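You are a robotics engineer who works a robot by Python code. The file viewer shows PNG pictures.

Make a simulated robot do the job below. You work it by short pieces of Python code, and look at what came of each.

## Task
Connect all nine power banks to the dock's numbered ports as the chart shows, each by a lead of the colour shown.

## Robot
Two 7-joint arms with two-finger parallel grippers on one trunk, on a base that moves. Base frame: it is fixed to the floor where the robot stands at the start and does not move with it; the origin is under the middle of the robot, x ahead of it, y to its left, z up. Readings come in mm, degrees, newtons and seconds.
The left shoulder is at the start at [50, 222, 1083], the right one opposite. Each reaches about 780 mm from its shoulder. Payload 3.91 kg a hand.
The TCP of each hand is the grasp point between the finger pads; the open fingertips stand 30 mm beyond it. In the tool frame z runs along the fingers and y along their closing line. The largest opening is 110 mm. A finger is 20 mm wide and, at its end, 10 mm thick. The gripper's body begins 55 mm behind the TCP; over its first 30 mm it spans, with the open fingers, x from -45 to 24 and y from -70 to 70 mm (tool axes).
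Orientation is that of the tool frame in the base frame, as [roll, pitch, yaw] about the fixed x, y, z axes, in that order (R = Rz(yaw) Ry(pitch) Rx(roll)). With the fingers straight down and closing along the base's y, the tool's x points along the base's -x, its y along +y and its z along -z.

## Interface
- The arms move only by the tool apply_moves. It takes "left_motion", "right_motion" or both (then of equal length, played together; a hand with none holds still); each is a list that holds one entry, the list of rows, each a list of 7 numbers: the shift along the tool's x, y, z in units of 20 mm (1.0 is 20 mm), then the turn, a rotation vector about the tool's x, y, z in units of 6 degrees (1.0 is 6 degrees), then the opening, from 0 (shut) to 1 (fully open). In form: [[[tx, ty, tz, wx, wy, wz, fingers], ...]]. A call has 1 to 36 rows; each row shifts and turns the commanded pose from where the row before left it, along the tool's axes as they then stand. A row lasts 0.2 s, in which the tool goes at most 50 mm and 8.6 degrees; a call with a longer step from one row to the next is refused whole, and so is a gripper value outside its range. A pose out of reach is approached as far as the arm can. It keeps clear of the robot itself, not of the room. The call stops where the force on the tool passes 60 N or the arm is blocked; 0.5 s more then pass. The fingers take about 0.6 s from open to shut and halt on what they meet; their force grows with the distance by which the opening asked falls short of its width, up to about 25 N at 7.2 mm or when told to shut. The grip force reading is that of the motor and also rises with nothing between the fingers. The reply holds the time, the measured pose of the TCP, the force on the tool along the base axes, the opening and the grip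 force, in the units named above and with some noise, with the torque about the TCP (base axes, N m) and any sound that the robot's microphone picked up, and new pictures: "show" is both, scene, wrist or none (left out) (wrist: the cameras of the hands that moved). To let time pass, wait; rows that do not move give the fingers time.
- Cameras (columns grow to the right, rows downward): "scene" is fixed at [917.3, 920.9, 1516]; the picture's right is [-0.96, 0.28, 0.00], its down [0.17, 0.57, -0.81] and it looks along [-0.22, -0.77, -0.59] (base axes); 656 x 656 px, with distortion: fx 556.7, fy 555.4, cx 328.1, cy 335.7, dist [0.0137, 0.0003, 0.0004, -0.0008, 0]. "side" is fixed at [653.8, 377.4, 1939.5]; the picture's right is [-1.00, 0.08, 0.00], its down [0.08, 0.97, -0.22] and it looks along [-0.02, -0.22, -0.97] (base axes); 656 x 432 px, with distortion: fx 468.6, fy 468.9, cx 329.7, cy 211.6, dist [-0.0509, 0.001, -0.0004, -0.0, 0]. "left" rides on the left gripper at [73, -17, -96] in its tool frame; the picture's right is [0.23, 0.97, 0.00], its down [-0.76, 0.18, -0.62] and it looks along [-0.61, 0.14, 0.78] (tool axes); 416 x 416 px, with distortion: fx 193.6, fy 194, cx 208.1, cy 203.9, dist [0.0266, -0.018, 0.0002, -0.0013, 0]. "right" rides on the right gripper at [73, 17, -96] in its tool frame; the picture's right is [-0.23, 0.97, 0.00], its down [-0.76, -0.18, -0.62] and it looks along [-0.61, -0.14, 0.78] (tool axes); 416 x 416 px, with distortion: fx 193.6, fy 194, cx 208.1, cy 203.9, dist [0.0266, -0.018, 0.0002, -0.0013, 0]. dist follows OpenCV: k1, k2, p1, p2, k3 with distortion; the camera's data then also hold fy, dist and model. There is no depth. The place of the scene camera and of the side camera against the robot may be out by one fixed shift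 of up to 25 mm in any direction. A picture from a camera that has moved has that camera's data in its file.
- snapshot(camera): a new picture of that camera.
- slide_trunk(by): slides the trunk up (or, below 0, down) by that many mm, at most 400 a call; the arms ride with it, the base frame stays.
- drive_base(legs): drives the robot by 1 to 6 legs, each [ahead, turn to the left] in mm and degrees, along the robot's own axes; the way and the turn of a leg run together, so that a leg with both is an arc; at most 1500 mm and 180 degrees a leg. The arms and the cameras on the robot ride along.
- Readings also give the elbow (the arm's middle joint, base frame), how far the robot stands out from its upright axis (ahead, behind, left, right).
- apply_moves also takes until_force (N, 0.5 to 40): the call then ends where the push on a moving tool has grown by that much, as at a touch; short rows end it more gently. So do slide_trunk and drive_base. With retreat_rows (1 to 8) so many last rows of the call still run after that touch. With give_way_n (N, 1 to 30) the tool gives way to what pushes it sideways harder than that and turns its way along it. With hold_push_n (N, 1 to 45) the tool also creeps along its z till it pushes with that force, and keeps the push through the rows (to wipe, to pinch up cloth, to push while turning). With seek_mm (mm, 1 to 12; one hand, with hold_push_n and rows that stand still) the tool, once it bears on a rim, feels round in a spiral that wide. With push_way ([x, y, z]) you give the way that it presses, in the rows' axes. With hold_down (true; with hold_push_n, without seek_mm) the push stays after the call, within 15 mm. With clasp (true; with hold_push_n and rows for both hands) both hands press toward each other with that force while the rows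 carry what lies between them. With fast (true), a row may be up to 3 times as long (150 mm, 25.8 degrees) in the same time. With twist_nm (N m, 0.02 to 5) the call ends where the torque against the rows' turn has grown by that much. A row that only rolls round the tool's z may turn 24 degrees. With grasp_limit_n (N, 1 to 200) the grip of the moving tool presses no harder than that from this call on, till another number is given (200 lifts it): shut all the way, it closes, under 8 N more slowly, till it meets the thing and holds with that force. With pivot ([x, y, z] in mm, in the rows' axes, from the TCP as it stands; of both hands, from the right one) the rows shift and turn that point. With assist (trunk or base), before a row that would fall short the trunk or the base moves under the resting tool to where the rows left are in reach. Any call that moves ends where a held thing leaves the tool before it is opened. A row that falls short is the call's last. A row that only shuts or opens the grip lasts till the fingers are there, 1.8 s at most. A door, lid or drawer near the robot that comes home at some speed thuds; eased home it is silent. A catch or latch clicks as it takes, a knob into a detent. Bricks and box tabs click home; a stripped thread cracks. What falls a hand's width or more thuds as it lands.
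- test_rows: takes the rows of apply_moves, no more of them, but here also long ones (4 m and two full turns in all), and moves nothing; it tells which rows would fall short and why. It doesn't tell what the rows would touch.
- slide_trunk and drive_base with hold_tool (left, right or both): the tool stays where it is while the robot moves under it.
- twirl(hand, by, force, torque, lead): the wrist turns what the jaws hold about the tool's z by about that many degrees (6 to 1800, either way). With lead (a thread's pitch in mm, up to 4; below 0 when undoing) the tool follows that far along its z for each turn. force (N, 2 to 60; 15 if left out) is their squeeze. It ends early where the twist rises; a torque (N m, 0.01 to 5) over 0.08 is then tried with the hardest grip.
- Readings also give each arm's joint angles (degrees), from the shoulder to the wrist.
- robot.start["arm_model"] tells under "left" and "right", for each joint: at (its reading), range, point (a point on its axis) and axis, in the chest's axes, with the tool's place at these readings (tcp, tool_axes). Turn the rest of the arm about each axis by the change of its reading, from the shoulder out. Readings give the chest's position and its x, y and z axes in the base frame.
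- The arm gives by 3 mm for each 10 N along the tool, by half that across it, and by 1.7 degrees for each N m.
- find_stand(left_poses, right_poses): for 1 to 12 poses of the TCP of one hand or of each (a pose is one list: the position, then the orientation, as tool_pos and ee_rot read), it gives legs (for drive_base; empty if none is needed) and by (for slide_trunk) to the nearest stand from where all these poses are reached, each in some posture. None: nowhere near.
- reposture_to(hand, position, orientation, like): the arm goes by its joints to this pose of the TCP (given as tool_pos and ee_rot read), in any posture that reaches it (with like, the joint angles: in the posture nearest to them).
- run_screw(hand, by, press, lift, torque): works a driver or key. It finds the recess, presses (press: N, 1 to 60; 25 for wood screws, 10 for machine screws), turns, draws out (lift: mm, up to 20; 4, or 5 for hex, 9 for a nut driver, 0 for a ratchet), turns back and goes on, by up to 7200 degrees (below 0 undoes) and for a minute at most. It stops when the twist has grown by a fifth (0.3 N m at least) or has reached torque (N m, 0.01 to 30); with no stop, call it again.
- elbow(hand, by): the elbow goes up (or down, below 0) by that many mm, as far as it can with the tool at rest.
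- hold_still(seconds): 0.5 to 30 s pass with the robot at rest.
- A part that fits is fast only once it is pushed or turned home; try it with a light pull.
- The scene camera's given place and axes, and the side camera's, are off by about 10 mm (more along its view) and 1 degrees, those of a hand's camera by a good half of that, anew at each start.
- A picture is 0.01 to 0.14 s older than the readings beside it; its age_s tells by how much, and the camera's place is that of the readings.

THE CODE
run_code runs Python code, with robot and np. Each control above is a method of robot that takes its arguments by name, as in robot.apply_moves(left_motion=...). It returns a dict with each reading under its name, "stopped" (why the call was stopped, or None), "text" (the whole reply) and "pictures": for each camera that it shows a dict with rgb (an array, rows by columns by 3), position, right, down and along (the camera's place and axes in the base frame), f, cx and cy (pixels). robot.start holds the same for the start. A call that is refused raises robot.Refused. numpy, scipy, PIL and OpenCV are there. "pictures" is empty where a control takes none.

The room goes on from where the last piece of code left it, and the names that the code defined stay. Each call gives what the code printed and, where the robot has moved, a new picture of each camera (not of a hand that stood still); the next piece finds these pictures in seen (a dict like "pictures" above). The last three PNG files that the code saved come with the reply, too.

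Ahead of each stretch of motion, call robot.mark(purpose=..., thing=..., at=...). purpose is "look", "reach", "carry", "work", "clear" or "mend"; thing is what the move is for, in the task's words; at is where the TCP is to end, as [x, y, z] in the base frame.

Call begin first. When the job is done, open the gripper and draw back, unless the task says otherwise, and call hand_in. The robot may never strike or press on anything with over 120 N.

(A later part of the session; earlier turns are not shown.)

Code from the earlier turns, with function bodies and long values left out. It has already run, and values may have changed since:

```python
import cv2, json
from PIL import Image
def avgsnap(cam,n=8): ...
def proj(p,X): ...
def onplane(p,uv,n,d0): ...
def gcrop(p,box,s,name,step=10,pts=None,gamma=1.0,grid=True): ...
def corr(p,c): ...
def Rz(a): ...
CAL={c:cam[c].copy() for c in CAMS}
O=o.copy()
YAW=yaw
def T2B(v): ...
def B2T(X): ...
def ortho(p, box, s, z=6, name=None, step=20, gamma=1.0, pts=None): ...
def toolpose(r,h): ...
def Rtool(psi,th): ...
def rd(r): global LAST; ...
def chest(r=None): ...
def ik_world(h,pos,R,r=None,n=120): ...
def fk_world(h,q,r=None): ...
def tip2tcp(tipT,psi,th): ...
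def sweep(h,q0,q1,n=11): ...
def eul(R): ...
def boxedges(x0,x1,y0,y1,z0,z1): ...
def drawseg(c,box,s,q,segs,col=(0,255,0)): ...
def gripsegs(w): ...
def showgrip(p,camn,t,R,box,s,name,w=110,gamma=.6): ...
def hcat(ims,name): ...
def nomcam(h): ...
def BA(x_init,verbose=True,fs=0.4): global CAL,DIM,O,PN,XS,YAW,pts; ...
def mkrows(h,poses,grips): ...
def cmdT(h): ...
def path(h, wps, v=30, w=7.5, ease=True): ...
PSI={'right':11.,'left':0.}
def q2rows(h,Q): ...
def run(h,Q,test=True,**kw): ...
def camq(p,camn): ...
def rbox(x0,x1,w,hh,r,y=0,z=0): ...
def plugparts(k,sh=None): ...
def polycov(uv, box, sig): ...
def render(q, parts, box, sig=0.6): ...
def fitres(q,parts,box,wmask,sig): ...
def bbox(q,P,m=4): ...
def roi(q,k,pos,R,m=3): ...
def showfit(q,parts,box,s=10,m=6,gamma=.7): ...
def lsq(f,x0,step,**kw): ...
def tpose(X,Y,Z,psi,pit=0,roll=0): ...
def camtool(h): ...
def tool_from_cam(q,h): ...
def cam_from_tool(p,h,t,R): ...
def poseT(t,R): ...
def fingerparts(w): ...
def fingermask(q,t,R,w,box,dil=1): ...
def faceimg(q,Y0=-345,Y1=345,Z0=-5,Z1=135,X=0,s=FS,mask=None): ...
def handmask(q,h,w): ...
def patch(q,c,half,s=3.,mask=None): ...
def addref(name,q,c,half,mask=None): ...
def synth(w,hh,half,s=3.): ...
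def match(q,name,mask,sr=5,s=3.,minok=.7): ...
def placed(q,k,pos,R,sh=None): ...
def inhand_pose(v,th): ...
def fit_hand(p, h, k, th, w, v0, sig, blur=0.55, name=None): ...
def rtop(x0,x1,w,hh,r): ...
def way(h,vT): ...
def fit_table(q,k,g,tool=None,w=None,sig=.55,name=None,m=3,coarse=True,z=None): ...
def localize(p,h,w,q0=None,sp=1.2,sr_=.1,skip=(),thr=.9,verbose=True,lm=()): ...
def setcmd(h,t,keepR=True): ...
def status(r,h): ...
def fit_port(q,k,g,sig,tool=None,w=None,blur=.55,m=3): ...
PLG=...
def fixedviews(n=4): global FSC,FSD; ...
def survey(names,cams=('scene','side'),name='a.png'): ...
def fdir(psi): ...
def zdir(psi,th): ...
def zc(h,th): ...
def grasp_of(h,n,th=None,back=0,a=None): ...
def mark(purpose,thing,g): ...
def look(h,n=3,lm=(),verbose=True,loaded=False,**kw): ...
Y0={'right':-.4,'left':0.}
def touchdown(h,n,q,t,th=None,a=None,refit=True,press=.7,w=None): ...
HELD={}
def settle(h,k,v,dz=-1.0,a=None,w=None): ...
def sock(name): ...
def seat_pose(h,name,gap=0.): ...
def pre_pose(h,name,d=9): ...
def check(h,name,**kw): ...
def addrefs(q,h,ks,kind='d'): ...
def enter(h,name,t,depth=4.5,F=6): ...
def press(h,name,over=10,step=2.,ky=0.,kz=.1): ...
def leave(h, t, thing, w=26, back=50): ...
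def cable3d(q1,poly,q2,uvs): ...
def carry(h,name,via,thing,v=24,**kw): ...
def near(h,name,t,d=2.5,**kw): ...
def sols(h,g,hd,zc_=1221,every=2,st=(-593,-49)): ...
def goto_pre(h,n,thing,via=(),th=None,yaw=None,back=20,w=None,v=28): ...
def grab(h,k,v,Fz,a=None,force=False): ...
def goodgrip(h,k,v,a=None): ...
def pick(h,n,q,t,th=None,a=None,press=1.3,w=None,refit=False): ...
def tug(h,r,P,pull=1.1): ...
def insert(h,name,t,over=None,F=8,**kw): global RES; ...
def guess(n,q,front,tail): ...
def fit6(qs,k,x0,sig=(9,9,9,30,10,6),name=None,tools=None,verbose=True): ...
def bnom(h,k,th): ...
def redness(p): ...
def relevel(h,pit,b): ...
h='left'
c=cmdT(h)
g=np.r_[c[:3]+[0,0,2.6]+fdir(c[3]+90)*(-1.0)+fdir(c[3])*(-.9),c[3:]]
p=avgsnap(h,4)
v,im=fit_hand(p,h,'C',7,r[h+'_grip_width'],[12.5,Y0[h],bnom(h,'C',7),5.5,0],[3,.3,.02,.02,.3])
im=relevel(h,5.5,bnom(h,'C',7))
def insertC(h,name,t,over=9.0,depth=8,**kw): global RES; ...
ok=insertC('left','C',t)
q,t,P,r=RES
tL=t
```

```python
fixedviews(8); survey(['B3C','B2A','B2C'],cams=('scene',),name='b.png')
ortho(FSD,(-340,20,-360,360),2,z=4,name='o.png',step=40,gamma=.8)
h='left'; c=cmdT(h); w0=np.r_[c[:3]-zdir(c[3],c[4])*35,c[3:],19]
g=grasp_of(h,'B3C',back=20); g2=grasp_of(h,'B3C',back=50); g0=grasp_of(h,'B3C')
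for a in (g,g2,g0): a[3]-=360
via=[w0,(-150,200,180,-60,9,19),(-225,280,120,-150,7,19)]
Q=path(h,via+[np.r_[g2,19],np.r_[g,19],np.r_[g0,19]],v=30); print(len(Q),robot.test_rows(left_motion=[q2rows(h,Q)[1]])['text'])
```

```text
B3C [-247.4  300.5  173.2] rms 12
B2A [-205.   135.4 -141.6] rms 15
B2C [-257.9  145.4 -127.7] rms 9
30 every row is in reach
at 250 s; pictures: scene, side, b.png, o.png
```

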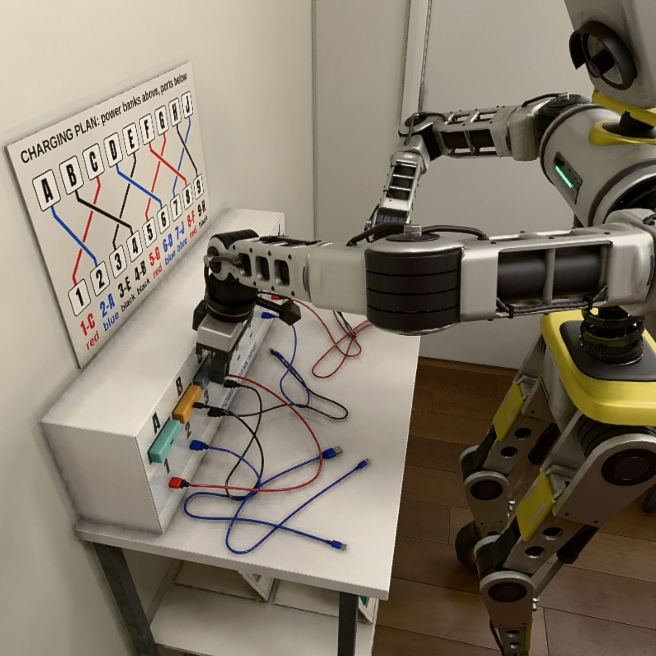

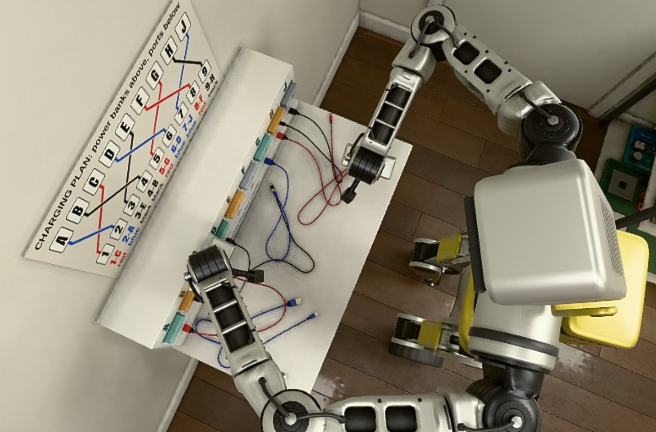

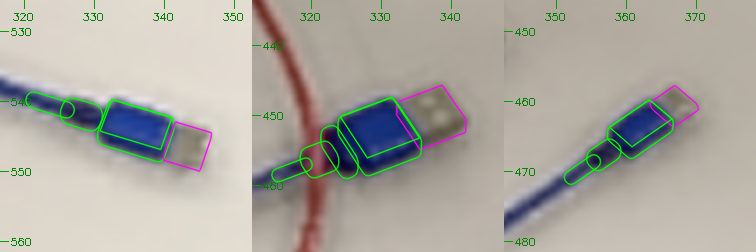

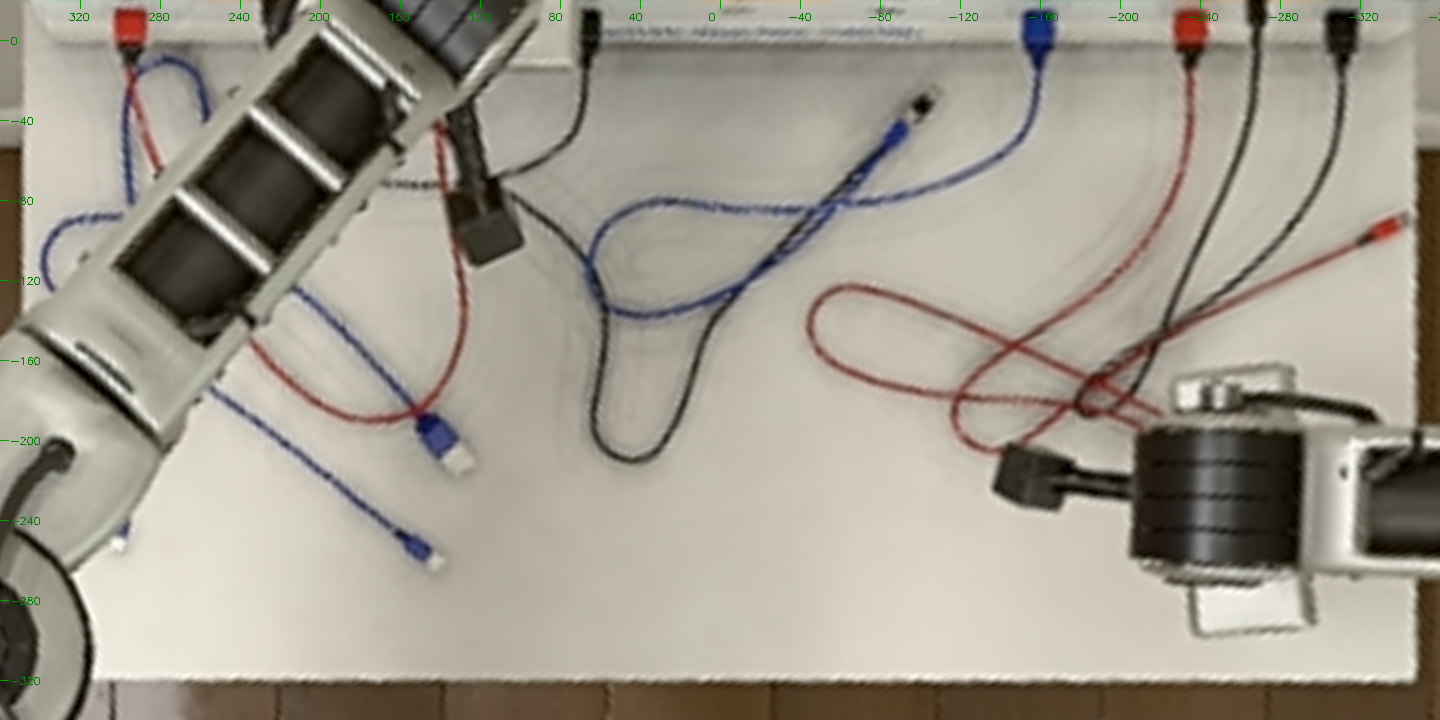

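```python
h='left'; w0=leave(h,tL,'red lead at power bank C',w=19,back=35)
r=goto_pre(h,'B3C','blue lead small plug',via=via,yaw=-187,v=30)
q,t,P,ob=look(h,lm=['B3C'])
x=fit_table(q,'C',PLG['B3C'],t,LAST[h+'_grip_width'],name='a.png'); print(x[0])
```

```text
t=250.5 left cmd [-31.65 143.5  139.08   0.07  12.32] meas-cmd [ 1.6 -0.2  1.2] [-0.5 -0.5 -0.1] F [-0.1  0.3  0.2] w 19.4 gf 0.1 q [93, 21, -110, 69, 91, -63, 41] stop: None
t=256.8 left cmd [-232.24  298.7    22.37  173.2     7.  ] meas-cmd [-0.4 -0.8 -2.5] [-0.3  0.   0.2] F [-0.6 -0.5 -0.2] w 19.4 gf 0.0 q [82, 53, -114, 93, 86, -66, -153] stop: None
 loc B3C(1.00 -0.1 0.0) | shift [-0.75  0.91  0.49] [-0.01 -0.02 -0.  ]
  tool [-234.2   297.64   21.71  173.46    6.98    0.28] cmd [-232.24  298.7    22.37  173.2     7.  ]
[-247.32  300.46  173.21]
at 257 s; pictures: scene, left, side, a.png
```

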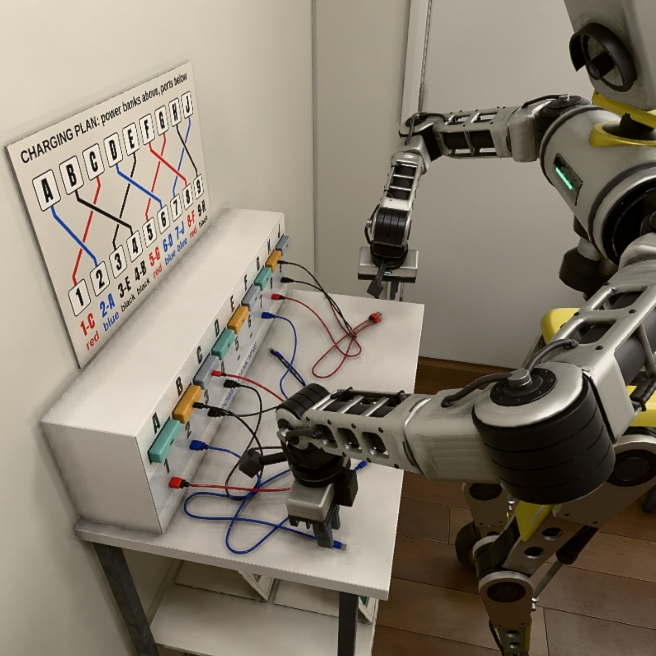

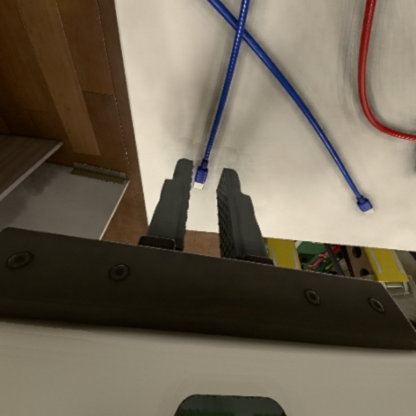

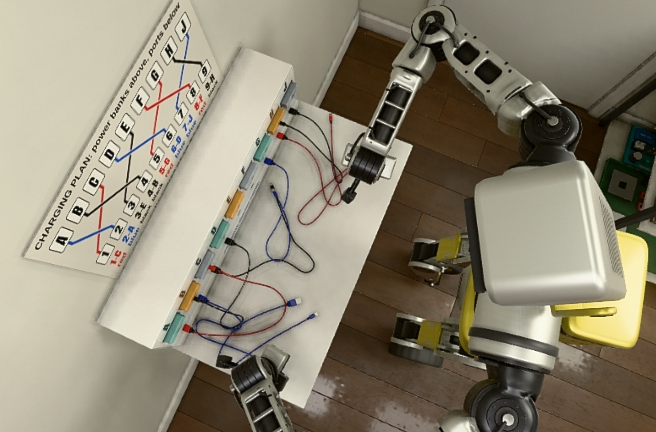

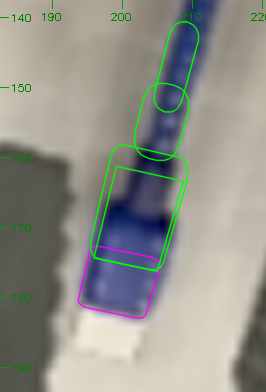

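```python
h='left'; w=LAST[h+'_grip_width']
q0=q
x1=fit_table(q0,'C',[-254,301.5,173],t,w,name='a.png')[0]; print(x1,PLG['B3C'])
g_=B2T(onplane(q0,(368.5,208),[0,0,1],O[2]+4)); print(g_)
x2=fit_table(q0,'C',[g_[0],g_[1],-127],t,w,name='b.png')[0]; print(x2,PLG['B2C'])
print(poseT(*toolpose(LAST,h)),poseT(*tool_from_cam(corr(avgsnap(h,1),CAL[h]),h)))
fixedviews(6); print(fit6([FSC],'C',[-247.4,300.5,2.9,173.2,0,0],sig=(9,9,.1,30,10,6),name='c.png'))
```

```text
[-254.64  301.04  173.12] [-247.37  300.51  173.2 ]
[-263.18  143.51    4.  ]
[-264.84  143.49 -127.7 ] [-257.94  145.43 -127.65]
[-232.67  297.75   19.85  173.37    7.      0.3 ] [-234.18  295.64   22.54  173.57    6.93    0.27]
C [-247.5  300.9    2.9  177.9   29.    24. ] lift 0.0 sd [0.1  0.11 0.1  2.06 1.77 3.03]
[-247.46  300.86    2.91  177.91   29.04   23.96]
at 257 s; pictures: a.png, b.png, c.png
```

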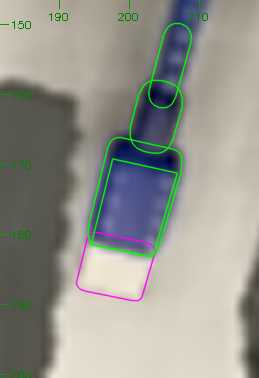

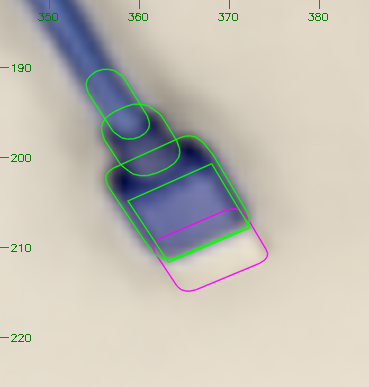

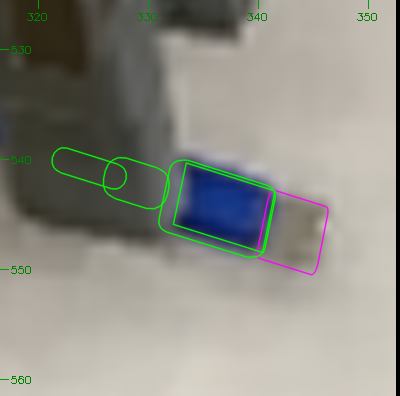

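```python
h='left'; p=avgsnap(h,4)
q0=corr(q,np.r_[Rz(YAW)@[5.5,0,-2],0,0,0]); print(B2T(q['position']),B2T(q0['position']))
q0=dict(q0); q0['f32']=p['f32']; q0['rgb']=p['rgb']
q,ob=localize(p,h,w,q0=q0,lm=['B3C','B2C'],sp=3.); t=tool_from_cam(q,h); print(poseT(*t))
x=fit_table(q,'C',PLG['B3C'],t,w,name='a.png'); print(x[0])
```

```text
[-152.54  303.19  131.13] [-148.76  298.74  130.66]
 loc B3C(1.00 0.0 -0.2) B2C(1.00 -0.0 0.2) | shift [ 1.62  3.84 -1.83] [ 0.   -0.02  0.05]
[-228.81  297.06   19.41  173.41    6.98    0.3 ]
[-247.44  300.6   172.8 ]
at 257 s; pictures: a.png
```

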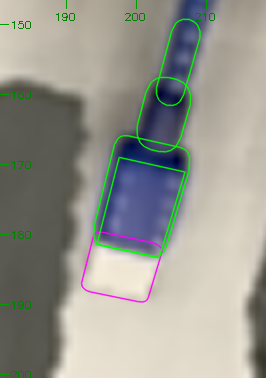

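```python
ok=pick('left','B3C',q,t,press=1.0); print(ok)
```

```text
t=258.3 left cmd [-234.6   299.49    1.52  173.2     7.  ] meas-cmd [-4.9  1.6  1.6] [-0.1 -0.1 -0.2] F [-0.4  0.1  1.5] w 19.4 gf 0.1 q [80, 52, -115, 92, 85, -63, -153] stop: None
  in hand [12.45  0.53  0.38  0.    0.03] Fz 1.49
t=259.7 left cmd [-234.6   299.49    1.31  173.2     7.  ] meas-cmd [-4.9  1.7  1.8] [-0.1 -0.1 -0.2] F [ 0.1 -0.1  0. ] w 8.4 gf 24.6 q [80, 52, -115, 92, 85, -63, -153] stop: None
  held [12.69  0.06  0.38  0.   -0.07]
True
at 260 s; pictures: scene, left, side, b.png
```

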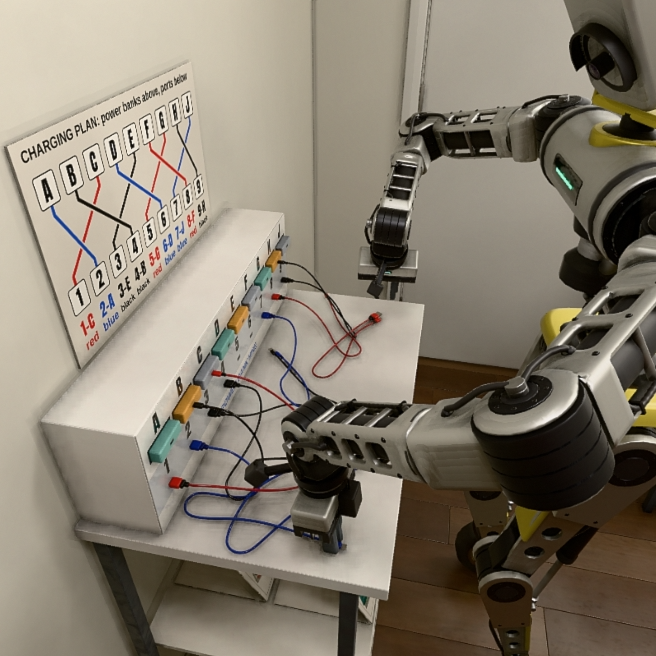

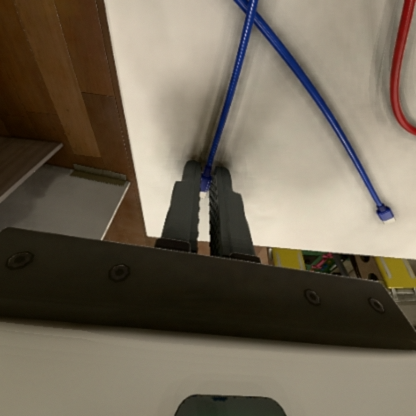

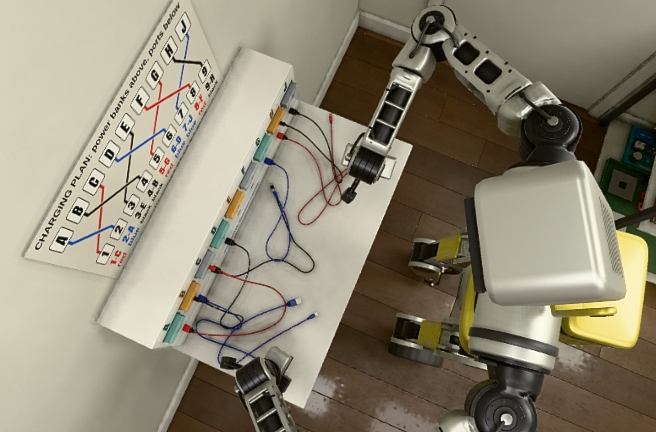

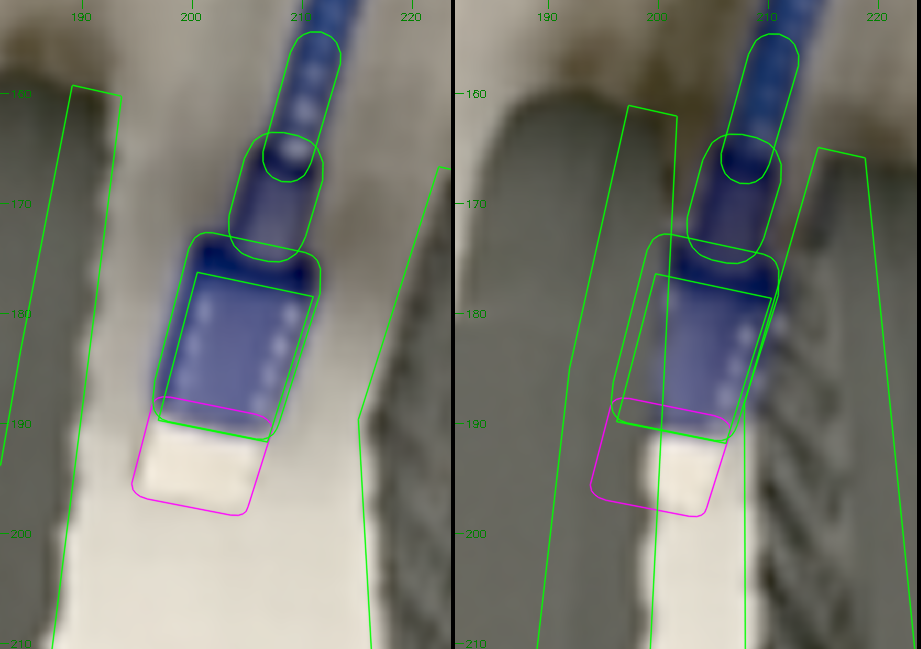

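```python
r=carry('left','A',[(-234,306,40,-180,7),(-210,322,110,-118,7),(-145,315,147,-48,7),(-78,292,146,-5,7)],'blue lead small plug to power bank A')
q,t,P,ob=check('left','A')
```

```text
t=265.8 left cmd [-45.19 287.5  144.62  -0.     7.  ] meas-cmd [-4.   0.8  3. ] [ 0.3 -0.2 -0.3] F [ 0.3 -0.1  0.4] w 8.5 gf 24.8 q [92, 35, -107, 64, 96, -70, 20] stop: None
 loc d3(0.96 -0.0 0.0) t0(0.92 -0.0 0.0) d2(0.98 0.0 -0.0) | shift [-0.96 -0.71 -0.18] [ 0.02 -0.02 -0.02]
  tool [-49.72 287.22 148.24  -0.34   7.19   0.18] cmd [-45.19 287.5  144.62  -0.     7.  ]
  held was [12.69  0.06  0.38  0.   -0.07] now [12.37  0.23  0.38  0.    0.01] [12.48  0.23  0.19  1.19  0.09]
  off [-4.54 -0.28  3.62 -0.34  0.19]
at 266 s; pictures: scene, left, side, a.png
```

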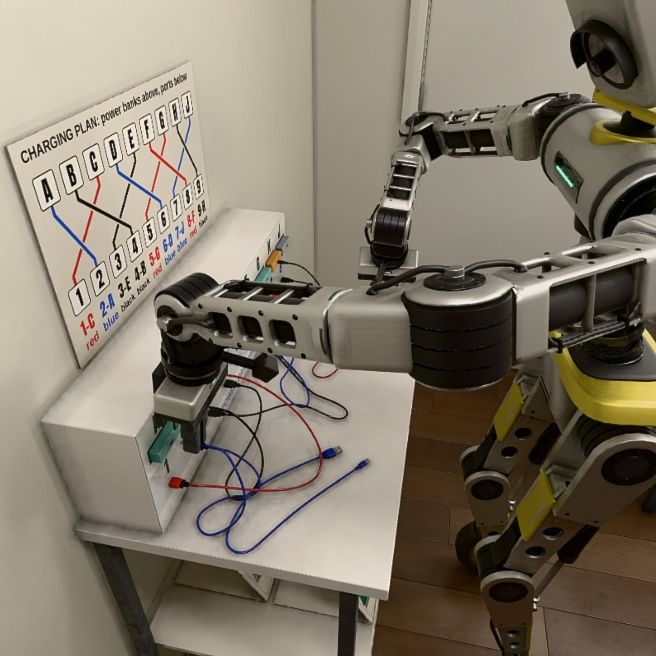

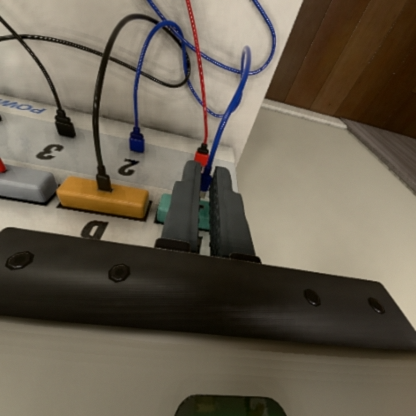

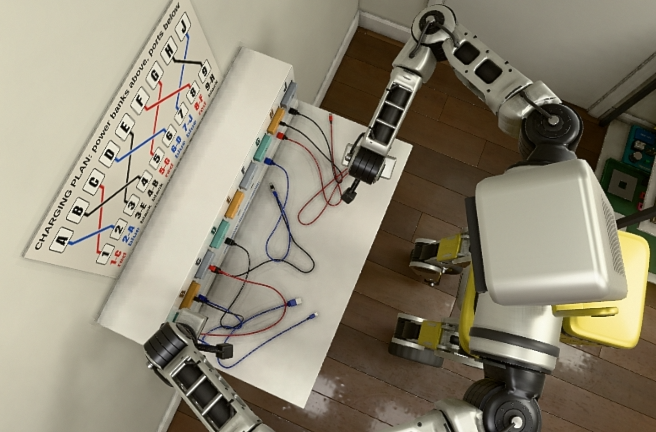

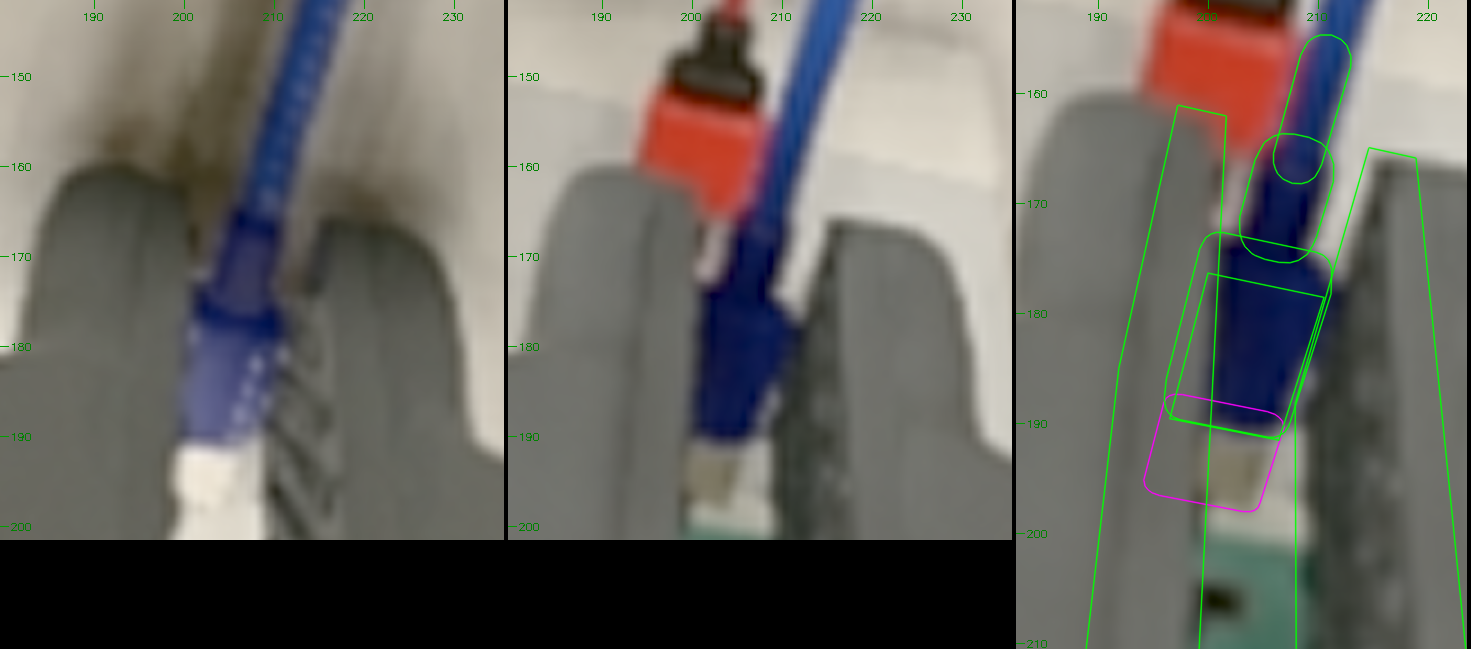

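```python
def sockview(q,name,k='C',b=(180,180,230,220),s=16,out='a.png'):
    s_=sock(name); hw,hh=(6.2,2.5) if k=='A' else (4.4,1.5); c=gcrop(q,b,s,None,gamma=.7)
    U=np.array([(proj(q,T2B(s_+[0,a*hw,e*hh]))-b[:2]+.5)*s-.5 for a,e in((1,1),(1,-1),(-1,-1),(-1,1))])
    cv2.polylines(c,[(U*16).astype(np.int32)],True,(255,0,255),1,cv2.LINE_AA,4)
    if out: Image.fromarray(c).save(out)
    return c
sockview(q,'A')
```

```text
at 266 s; pictures: a.png
```

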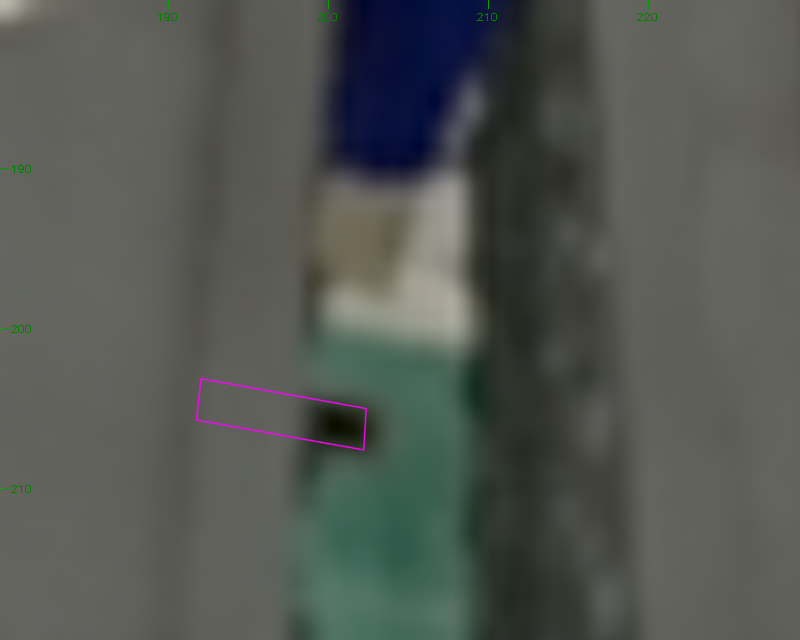

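```python
HELD['left']['v'][0]=12.5
ok=insertC('left','A',t); q,t,P,r=RES; print(ok); tL=t
fixedviews(6); ortho(FSD,(-340,20,-360,360),2,z=4,name='o.png',step=40,gamma=.8)
```

```text
t=266.7 left cmd [-38.5  287.5  144.62   0.34   6.81] meas-cmd [ 0.2  1.7 -0.5] [-0.   0.1 -0.3] F [ 0.  -0.9  0.1] w 8.5 gf 25.4 q [91, 33, -106, 59, 97, -70, 18] stop: None
 loc d3(0.96 -0.0 0.1) d2(0.98 0.0 -0.0) | shift [-0.1  -0.28  0.13] [ 0.   -0.01 -0.01]
  tool [-38.48 288.7  144.1    0.12   6.7    0.01] cmd [-38.5  287.5  144.62   0.34   6.81]
  off [ 0.02  1.2  -0.52  0.12 -0.3 ]
t=268.7 left cmd [-28.   287.5  144.62   0.34   6.81] meas-cmd [-4.   1.   0.8] [ 0.1  0.9 -0.1] F [-12.    1.3   3.9] w 8.4 gf 25.3 q [90, 30, -106, 54, 98, -72, 16] stop: None
  depth 2.9 tool [-33.11 287.57 145.38   0.2    5.92   0.15]
t=270.5 left cmd [-19.5  287.5  144.62   0.34   6.81] meas-cmd [-8.8  0.4  0.6] [ 0.2  1.9 -0.1] F [-21.3   0.6   6.2] w 8.4 gf 25.2 q [90, 28, -105, 50, 98, -73, 14] stop: None
  > heard: snap
  gap 0.67 tool [-29.17 287.62 145.74   0.26   4.93   0.18]
t=271.7 left cmd [-31.5  287.5  144.29   0.34   6.81] meas-cmd [1.4 1.  0.5] [ 0.1 -0.3  0. ] F [1.4 2.  1.8] w 8.4 gf 24.2 q [90, 31, -105, 56, 97, -71, 17] stop: None
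  moved under pull -0.08 [-29.25 287.48 144.89   0.37   7.13   0.07]
True
at 272 s; pictures: scene, left, side, a.png, o.png
```

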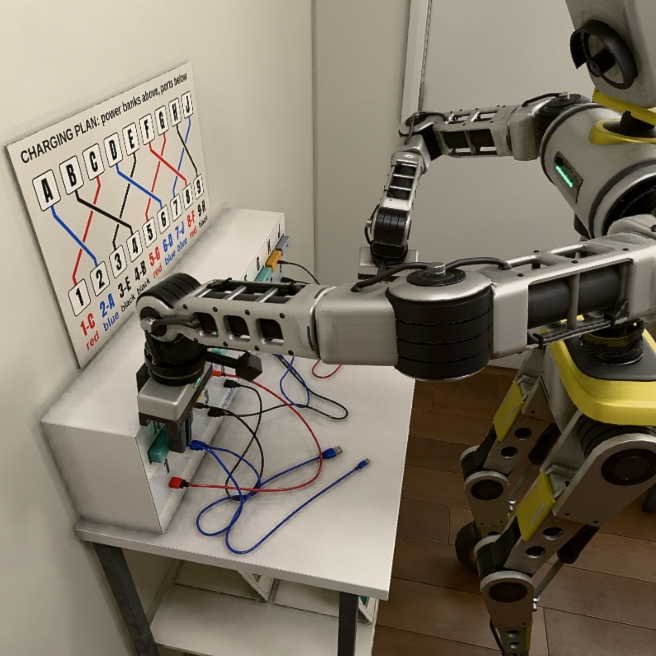

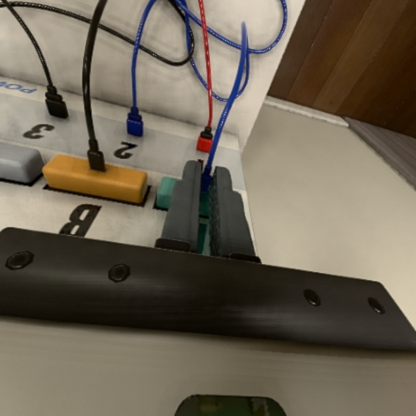

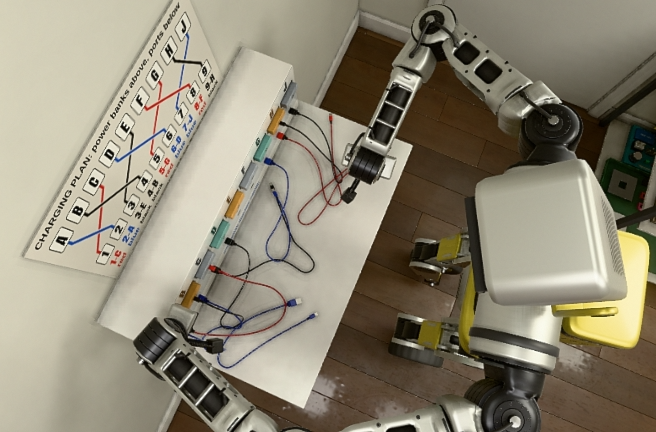

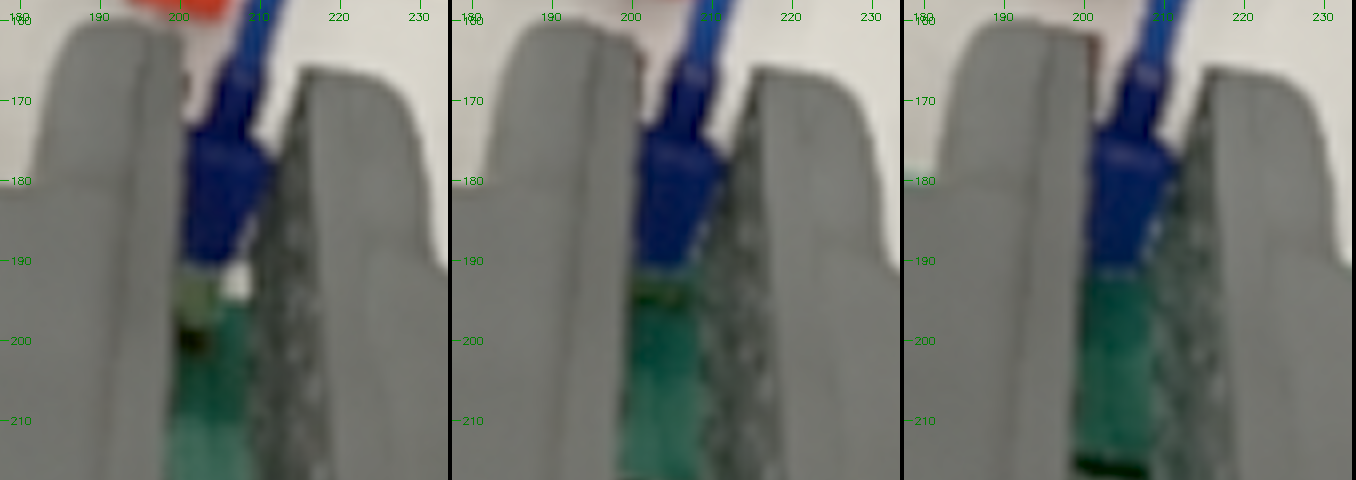

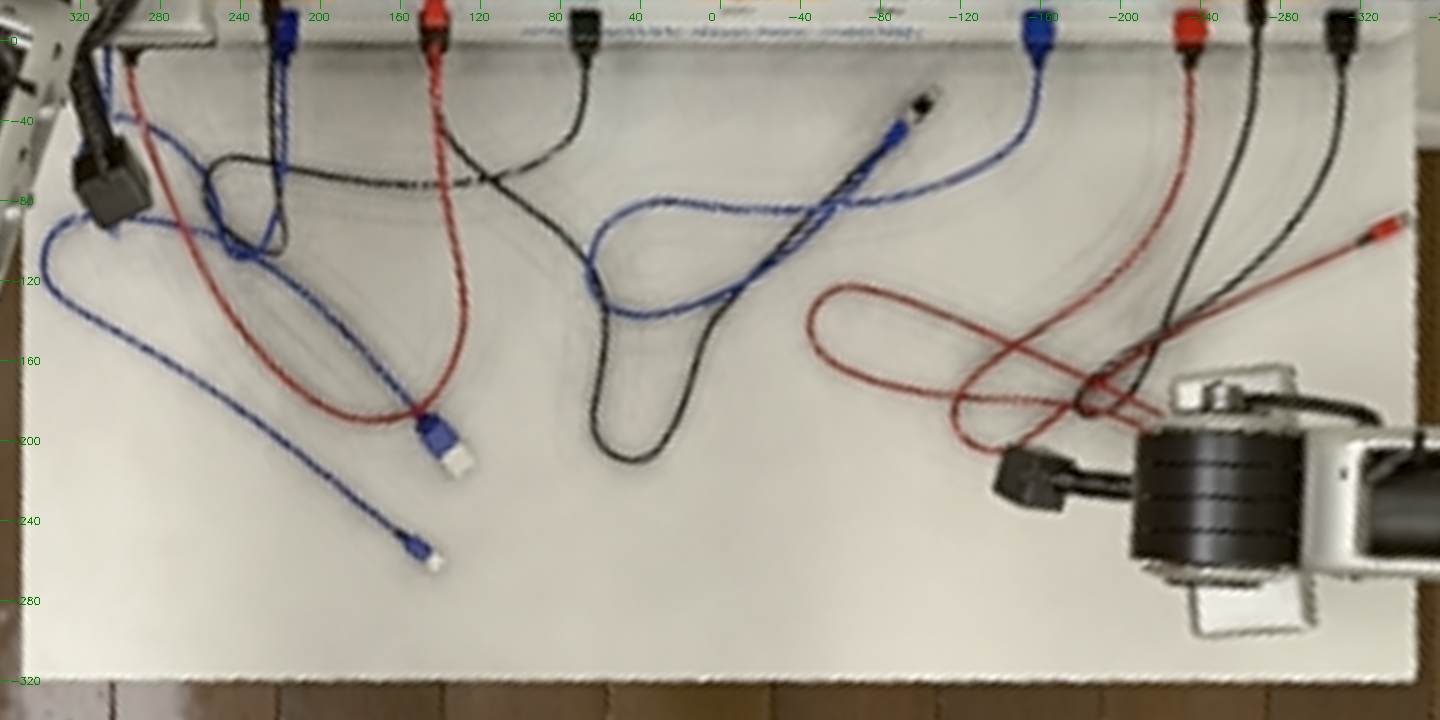

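```python
fixedviews(10)
gcrop(FSC,(190,360,380,560),6,'s.png',gamma=.8)
gcrop(FSD,(180,250,330,380),7,'o.png',gamma=.8)
```

```text
at 272 s; pictures: s.png, o.png
```

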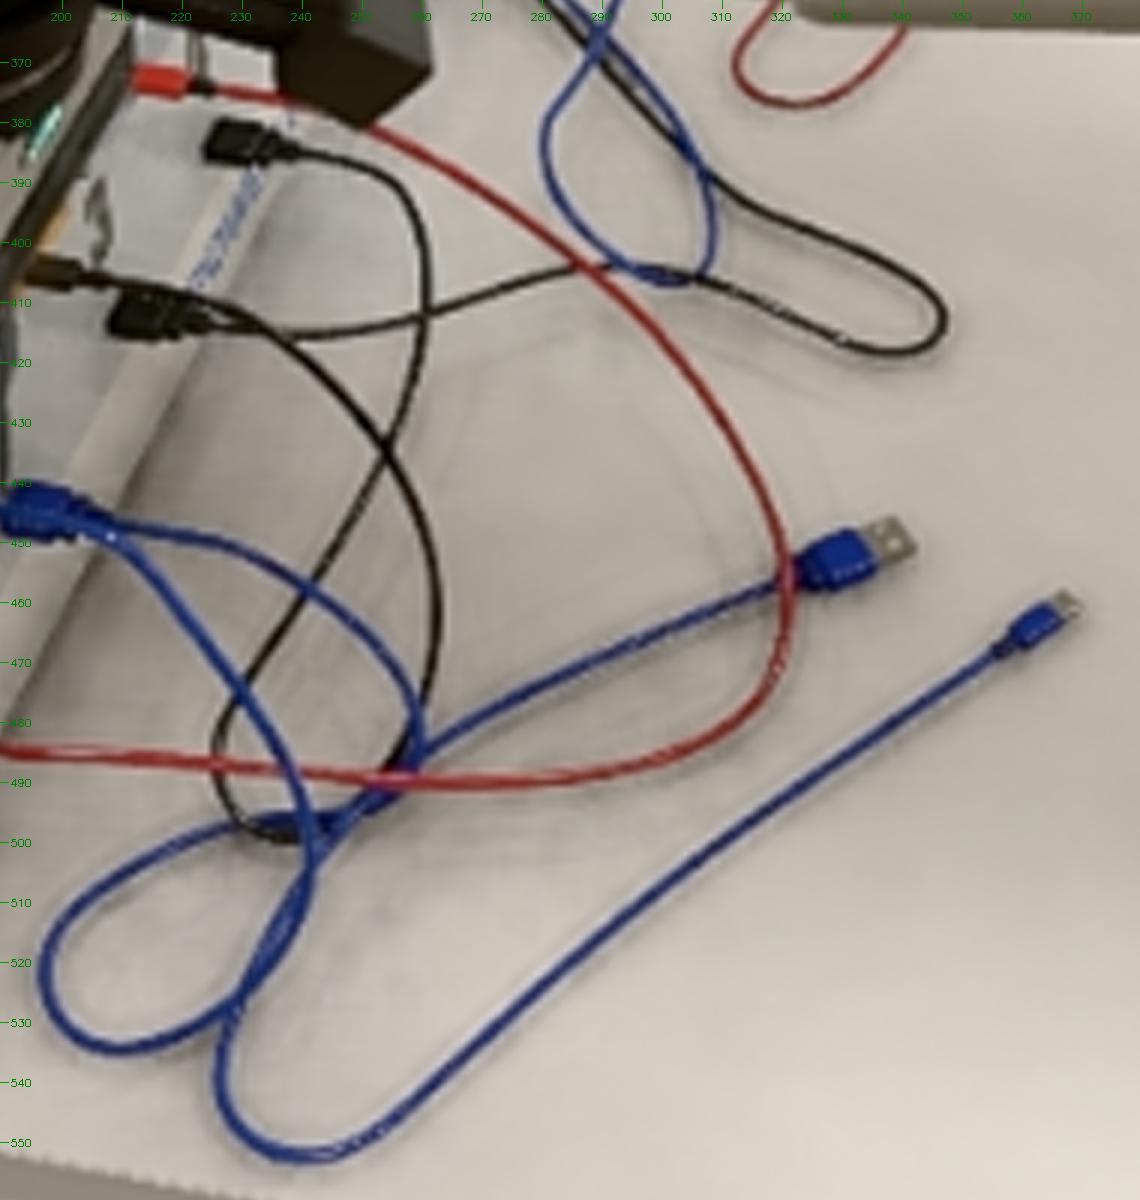

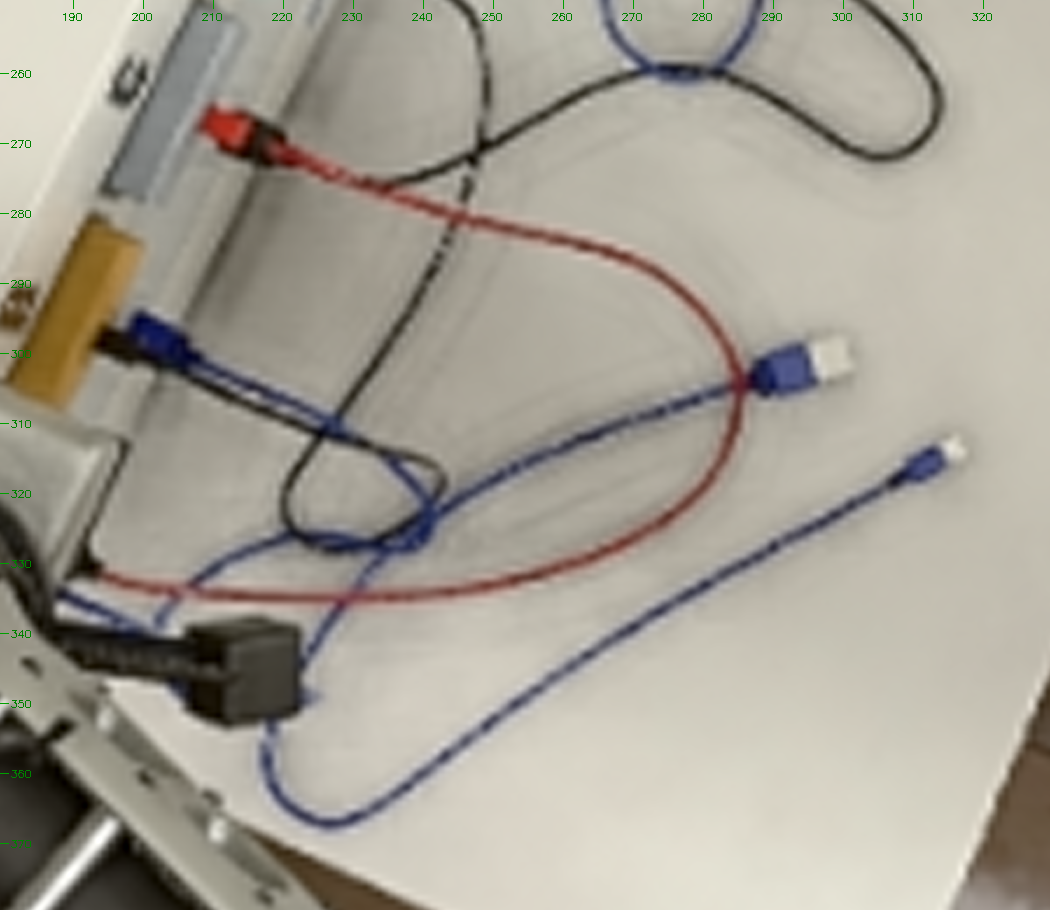

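```python
S=lambda x,y:(190+x/6-.5,360+y/6-.5); Dd=lambda x,y:(180+x/7-.5,250+y/7-.5)
poly=[S(*a) for a in [(230,92),(370,128),(480,190),(585,265),(660,335),(725,420),(770,505),(788,580),(780,660),(745,715),(680,752),(580,778),(460,786),(330,775),(200,764),(50,753)]]
uvs=[Dd(*a) for a in [(400,196),(460,215),(530,233),(600,249),(660,272),(710,318),(740,380),(730,445),(690,502),(600,553),(500,584),(400,597),(300,597),(190,591)]]
print(cable3d(FSC,poly,FSD,uvs).round(0))
h='left'; c=cmdT(h); w0=np.r_[c[:3]-zdir(c[3],c[4])*35,c[3:],19]
x=PLG['B2A']=np.array([-205,135.4,-140.5]); g=np.r_[x[:2]-fdir(x[2])[:2]*3,zc(h,6),x[2],-6]
Q=path(h,[w0,(-150,255,185,-45,3,22),(-222,135,120,-130,-6,24),np.r_[g+[-3,-3,25,0,0],24],np.r_[g,24]],v=30); n1=len(Q)
rest=np.array([(-245,100,14,-135,0,0),(-262,20,16,-115,8,0),(-258,-45,8,-100,10,0),(-258,-45,8,-100,35,0),(-200,-60,60,-60,35,0),(-60,-72,65,-5,35,0),(-3,-72.5,63,0,35,0)],float)
print(robot.test_rows(left_motion=[q2rows(h,np.vstack([Q[::2],Q[-1],rest]))[1]])['text'])
```

```text
[[ -79.  142.  136.    0.]
 [ -47.  136. -131.    0.]
 [-115.  135.  106.    0.]
 [-134.  131.   84.    0.]
 [-152.  129.   61.    0.]
 [-156.  134.  -90.    0.]
 [-185.  150.   12.    0.]
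 [-190.  172.   -2.    1.]
 [-186.  194.    4.    0.]
 [-180.  213.  138.    0.]
 [-162.  230.  183.    0.]
 [-114.  258.   36.    0.]
 [ -86.  270.   47.    0.]
 [ -97.  259.  249.    0.]]
every row is in reach
at 272 s; pictures: scene, side
```

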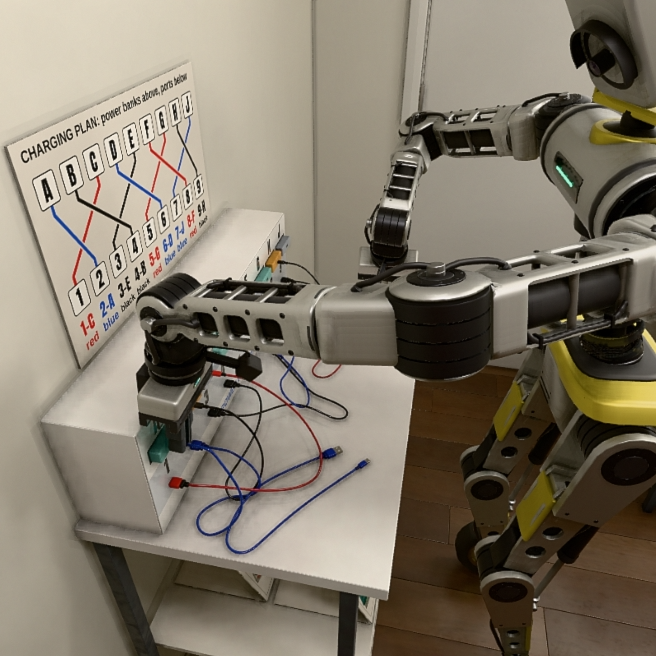

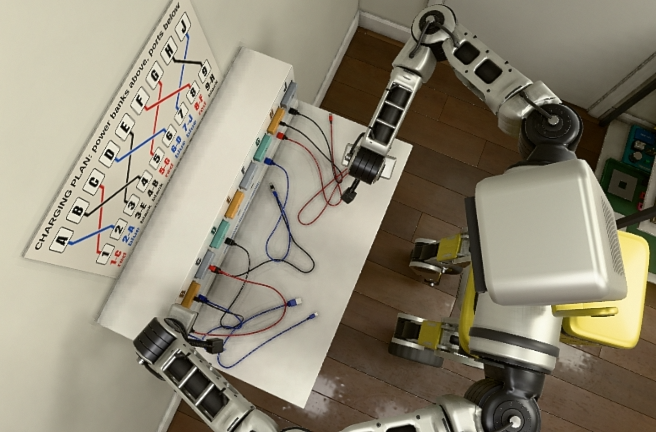

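```python
h='left'; w0=leave(h,tL,'blue lead at power bank A',w=19,back=35)
r=goto_pre(h,'B2A','blue lead big plug',via=[w0,(-150,262,185,-45,5,22),(-215,150,125,-125,3,24)],th=3,w=25,back=24,v=30)
q,t,P,ob=look(h,lm=['B2C'])
x=fit_table(q,'A',PLG['B2A'],t,LAST[h+'_grip_width'],name='a.png'); print(x[0])
```

```text
t=272.4 left cmd [-31.5  287.5  144.29   0.34   6.81] meas-cmd [-0.4  1.  -1.1] [-0.   0.1 -0.1] F [0.6 0.6 0.3] w 19.2 gf 0.1 q [90, 31, -105, 56, 97, -71, 17] stop: None
t=277.5 left cmd [-195.85  142.94   25.79 -140.5     3.  ] meas-cmd [-0.2  1.9 -1.5] [-0.1  0.   0. ] F [ 0.4 -0.8  0.5] w 24.6 gf 0.2 q [81, 33, -113, 93, 83, -62, -86] stop: None
 loc B2C(1.00 0.1 -0.1) | shift [ 1.42  0.46 -1.29] [0.03 0.02 0.01]
  tool [-194.65  144.16   23.41 -140.42    3.07    0.09] cmd [-195.85  142.94   25.79 -140.5     3.  ]
[-205.51  135.28 -139.85]
at 278 s; pictures: scene, left, side, a.png
```

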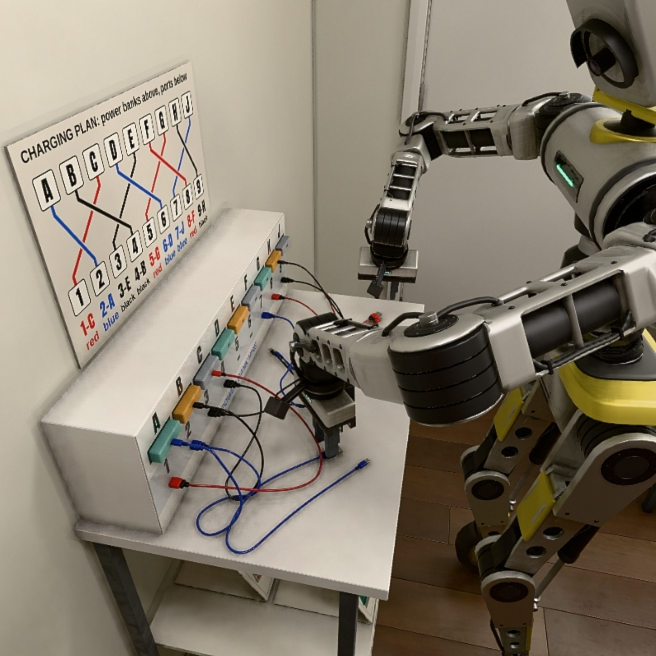

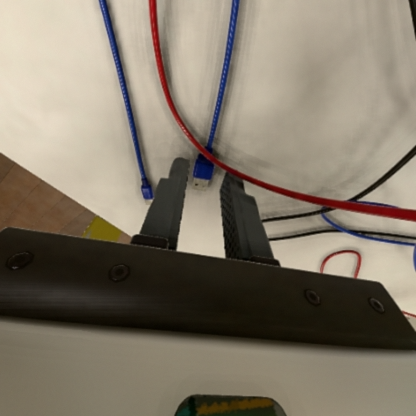

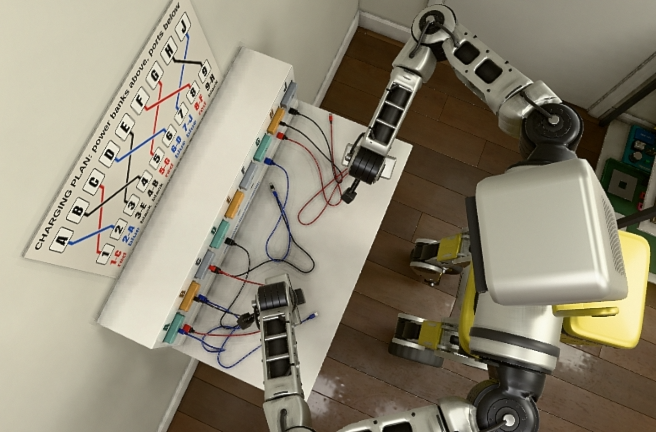

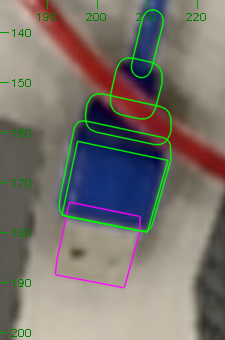

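```python
h='left'; setcmd(h,t,keepR=False); x=np.array([-205.4,135.3,-140.2])
g=np.r_[x[:2]-fdir(x[2])[:2]*3-Y0[h]*fdir(x[2]+90)[:2],zc(h,3)+.4,x[2],3]
r=run(h,[np.r_[g+[0.5,.5,17,0,0],25],np.r_[g+[0,0,8,0,0],25],np.r_[g+[0,0,2,0,0],25],np.r_[g,22],np.r_[g,0],np.r_[g,0],np.r_[g,0]])
p=avgsnap(h,2); gcrop(p,(150,120,260,220),6,'a.png',gamma=.7)
if 13<r['left_grip_width']<16.5:
    e=np.array([-262,40,12,-115,5.]); mark('carry','blue lead big plug, drawn into the open',np.array([-258,-45,3,-100,8.]))
    r=run(h,path(h,[(-225,116,6,-138,3,0),(-250,82,11,-127,4,0),np.r_[e,0]],v=16))
    fixedviews(4); ortho(FSD,(-340,20,-360,360),2,z=4,name='o.png',step=40,gamma=.8)
```

```text
t=279.5 left cmd [-203.42  137.6     2.22 -140.2     3.  ] meas-cmd [-2.6  0.2  1.8] [-0.1  0.  -0.3] F [-0.1 -0.  -0.4] w 15.1 gf 24.4 q [78, 32, -114, 92, 81, -61, -84] stop: None
t=281.8 left cmd [-262.   40.   12. -115.    5.] meas-cmd [-0.5  0.1  0.5] [ 0.1 -0.3  0.1] F [ 0.1 -0.   0.1] w 15.0 gf 24.9 q [76, 24, -111, 104, 72, -64, -37] stop: None
at 282 s; pictures: scene, left, side, a.png, o.png
```

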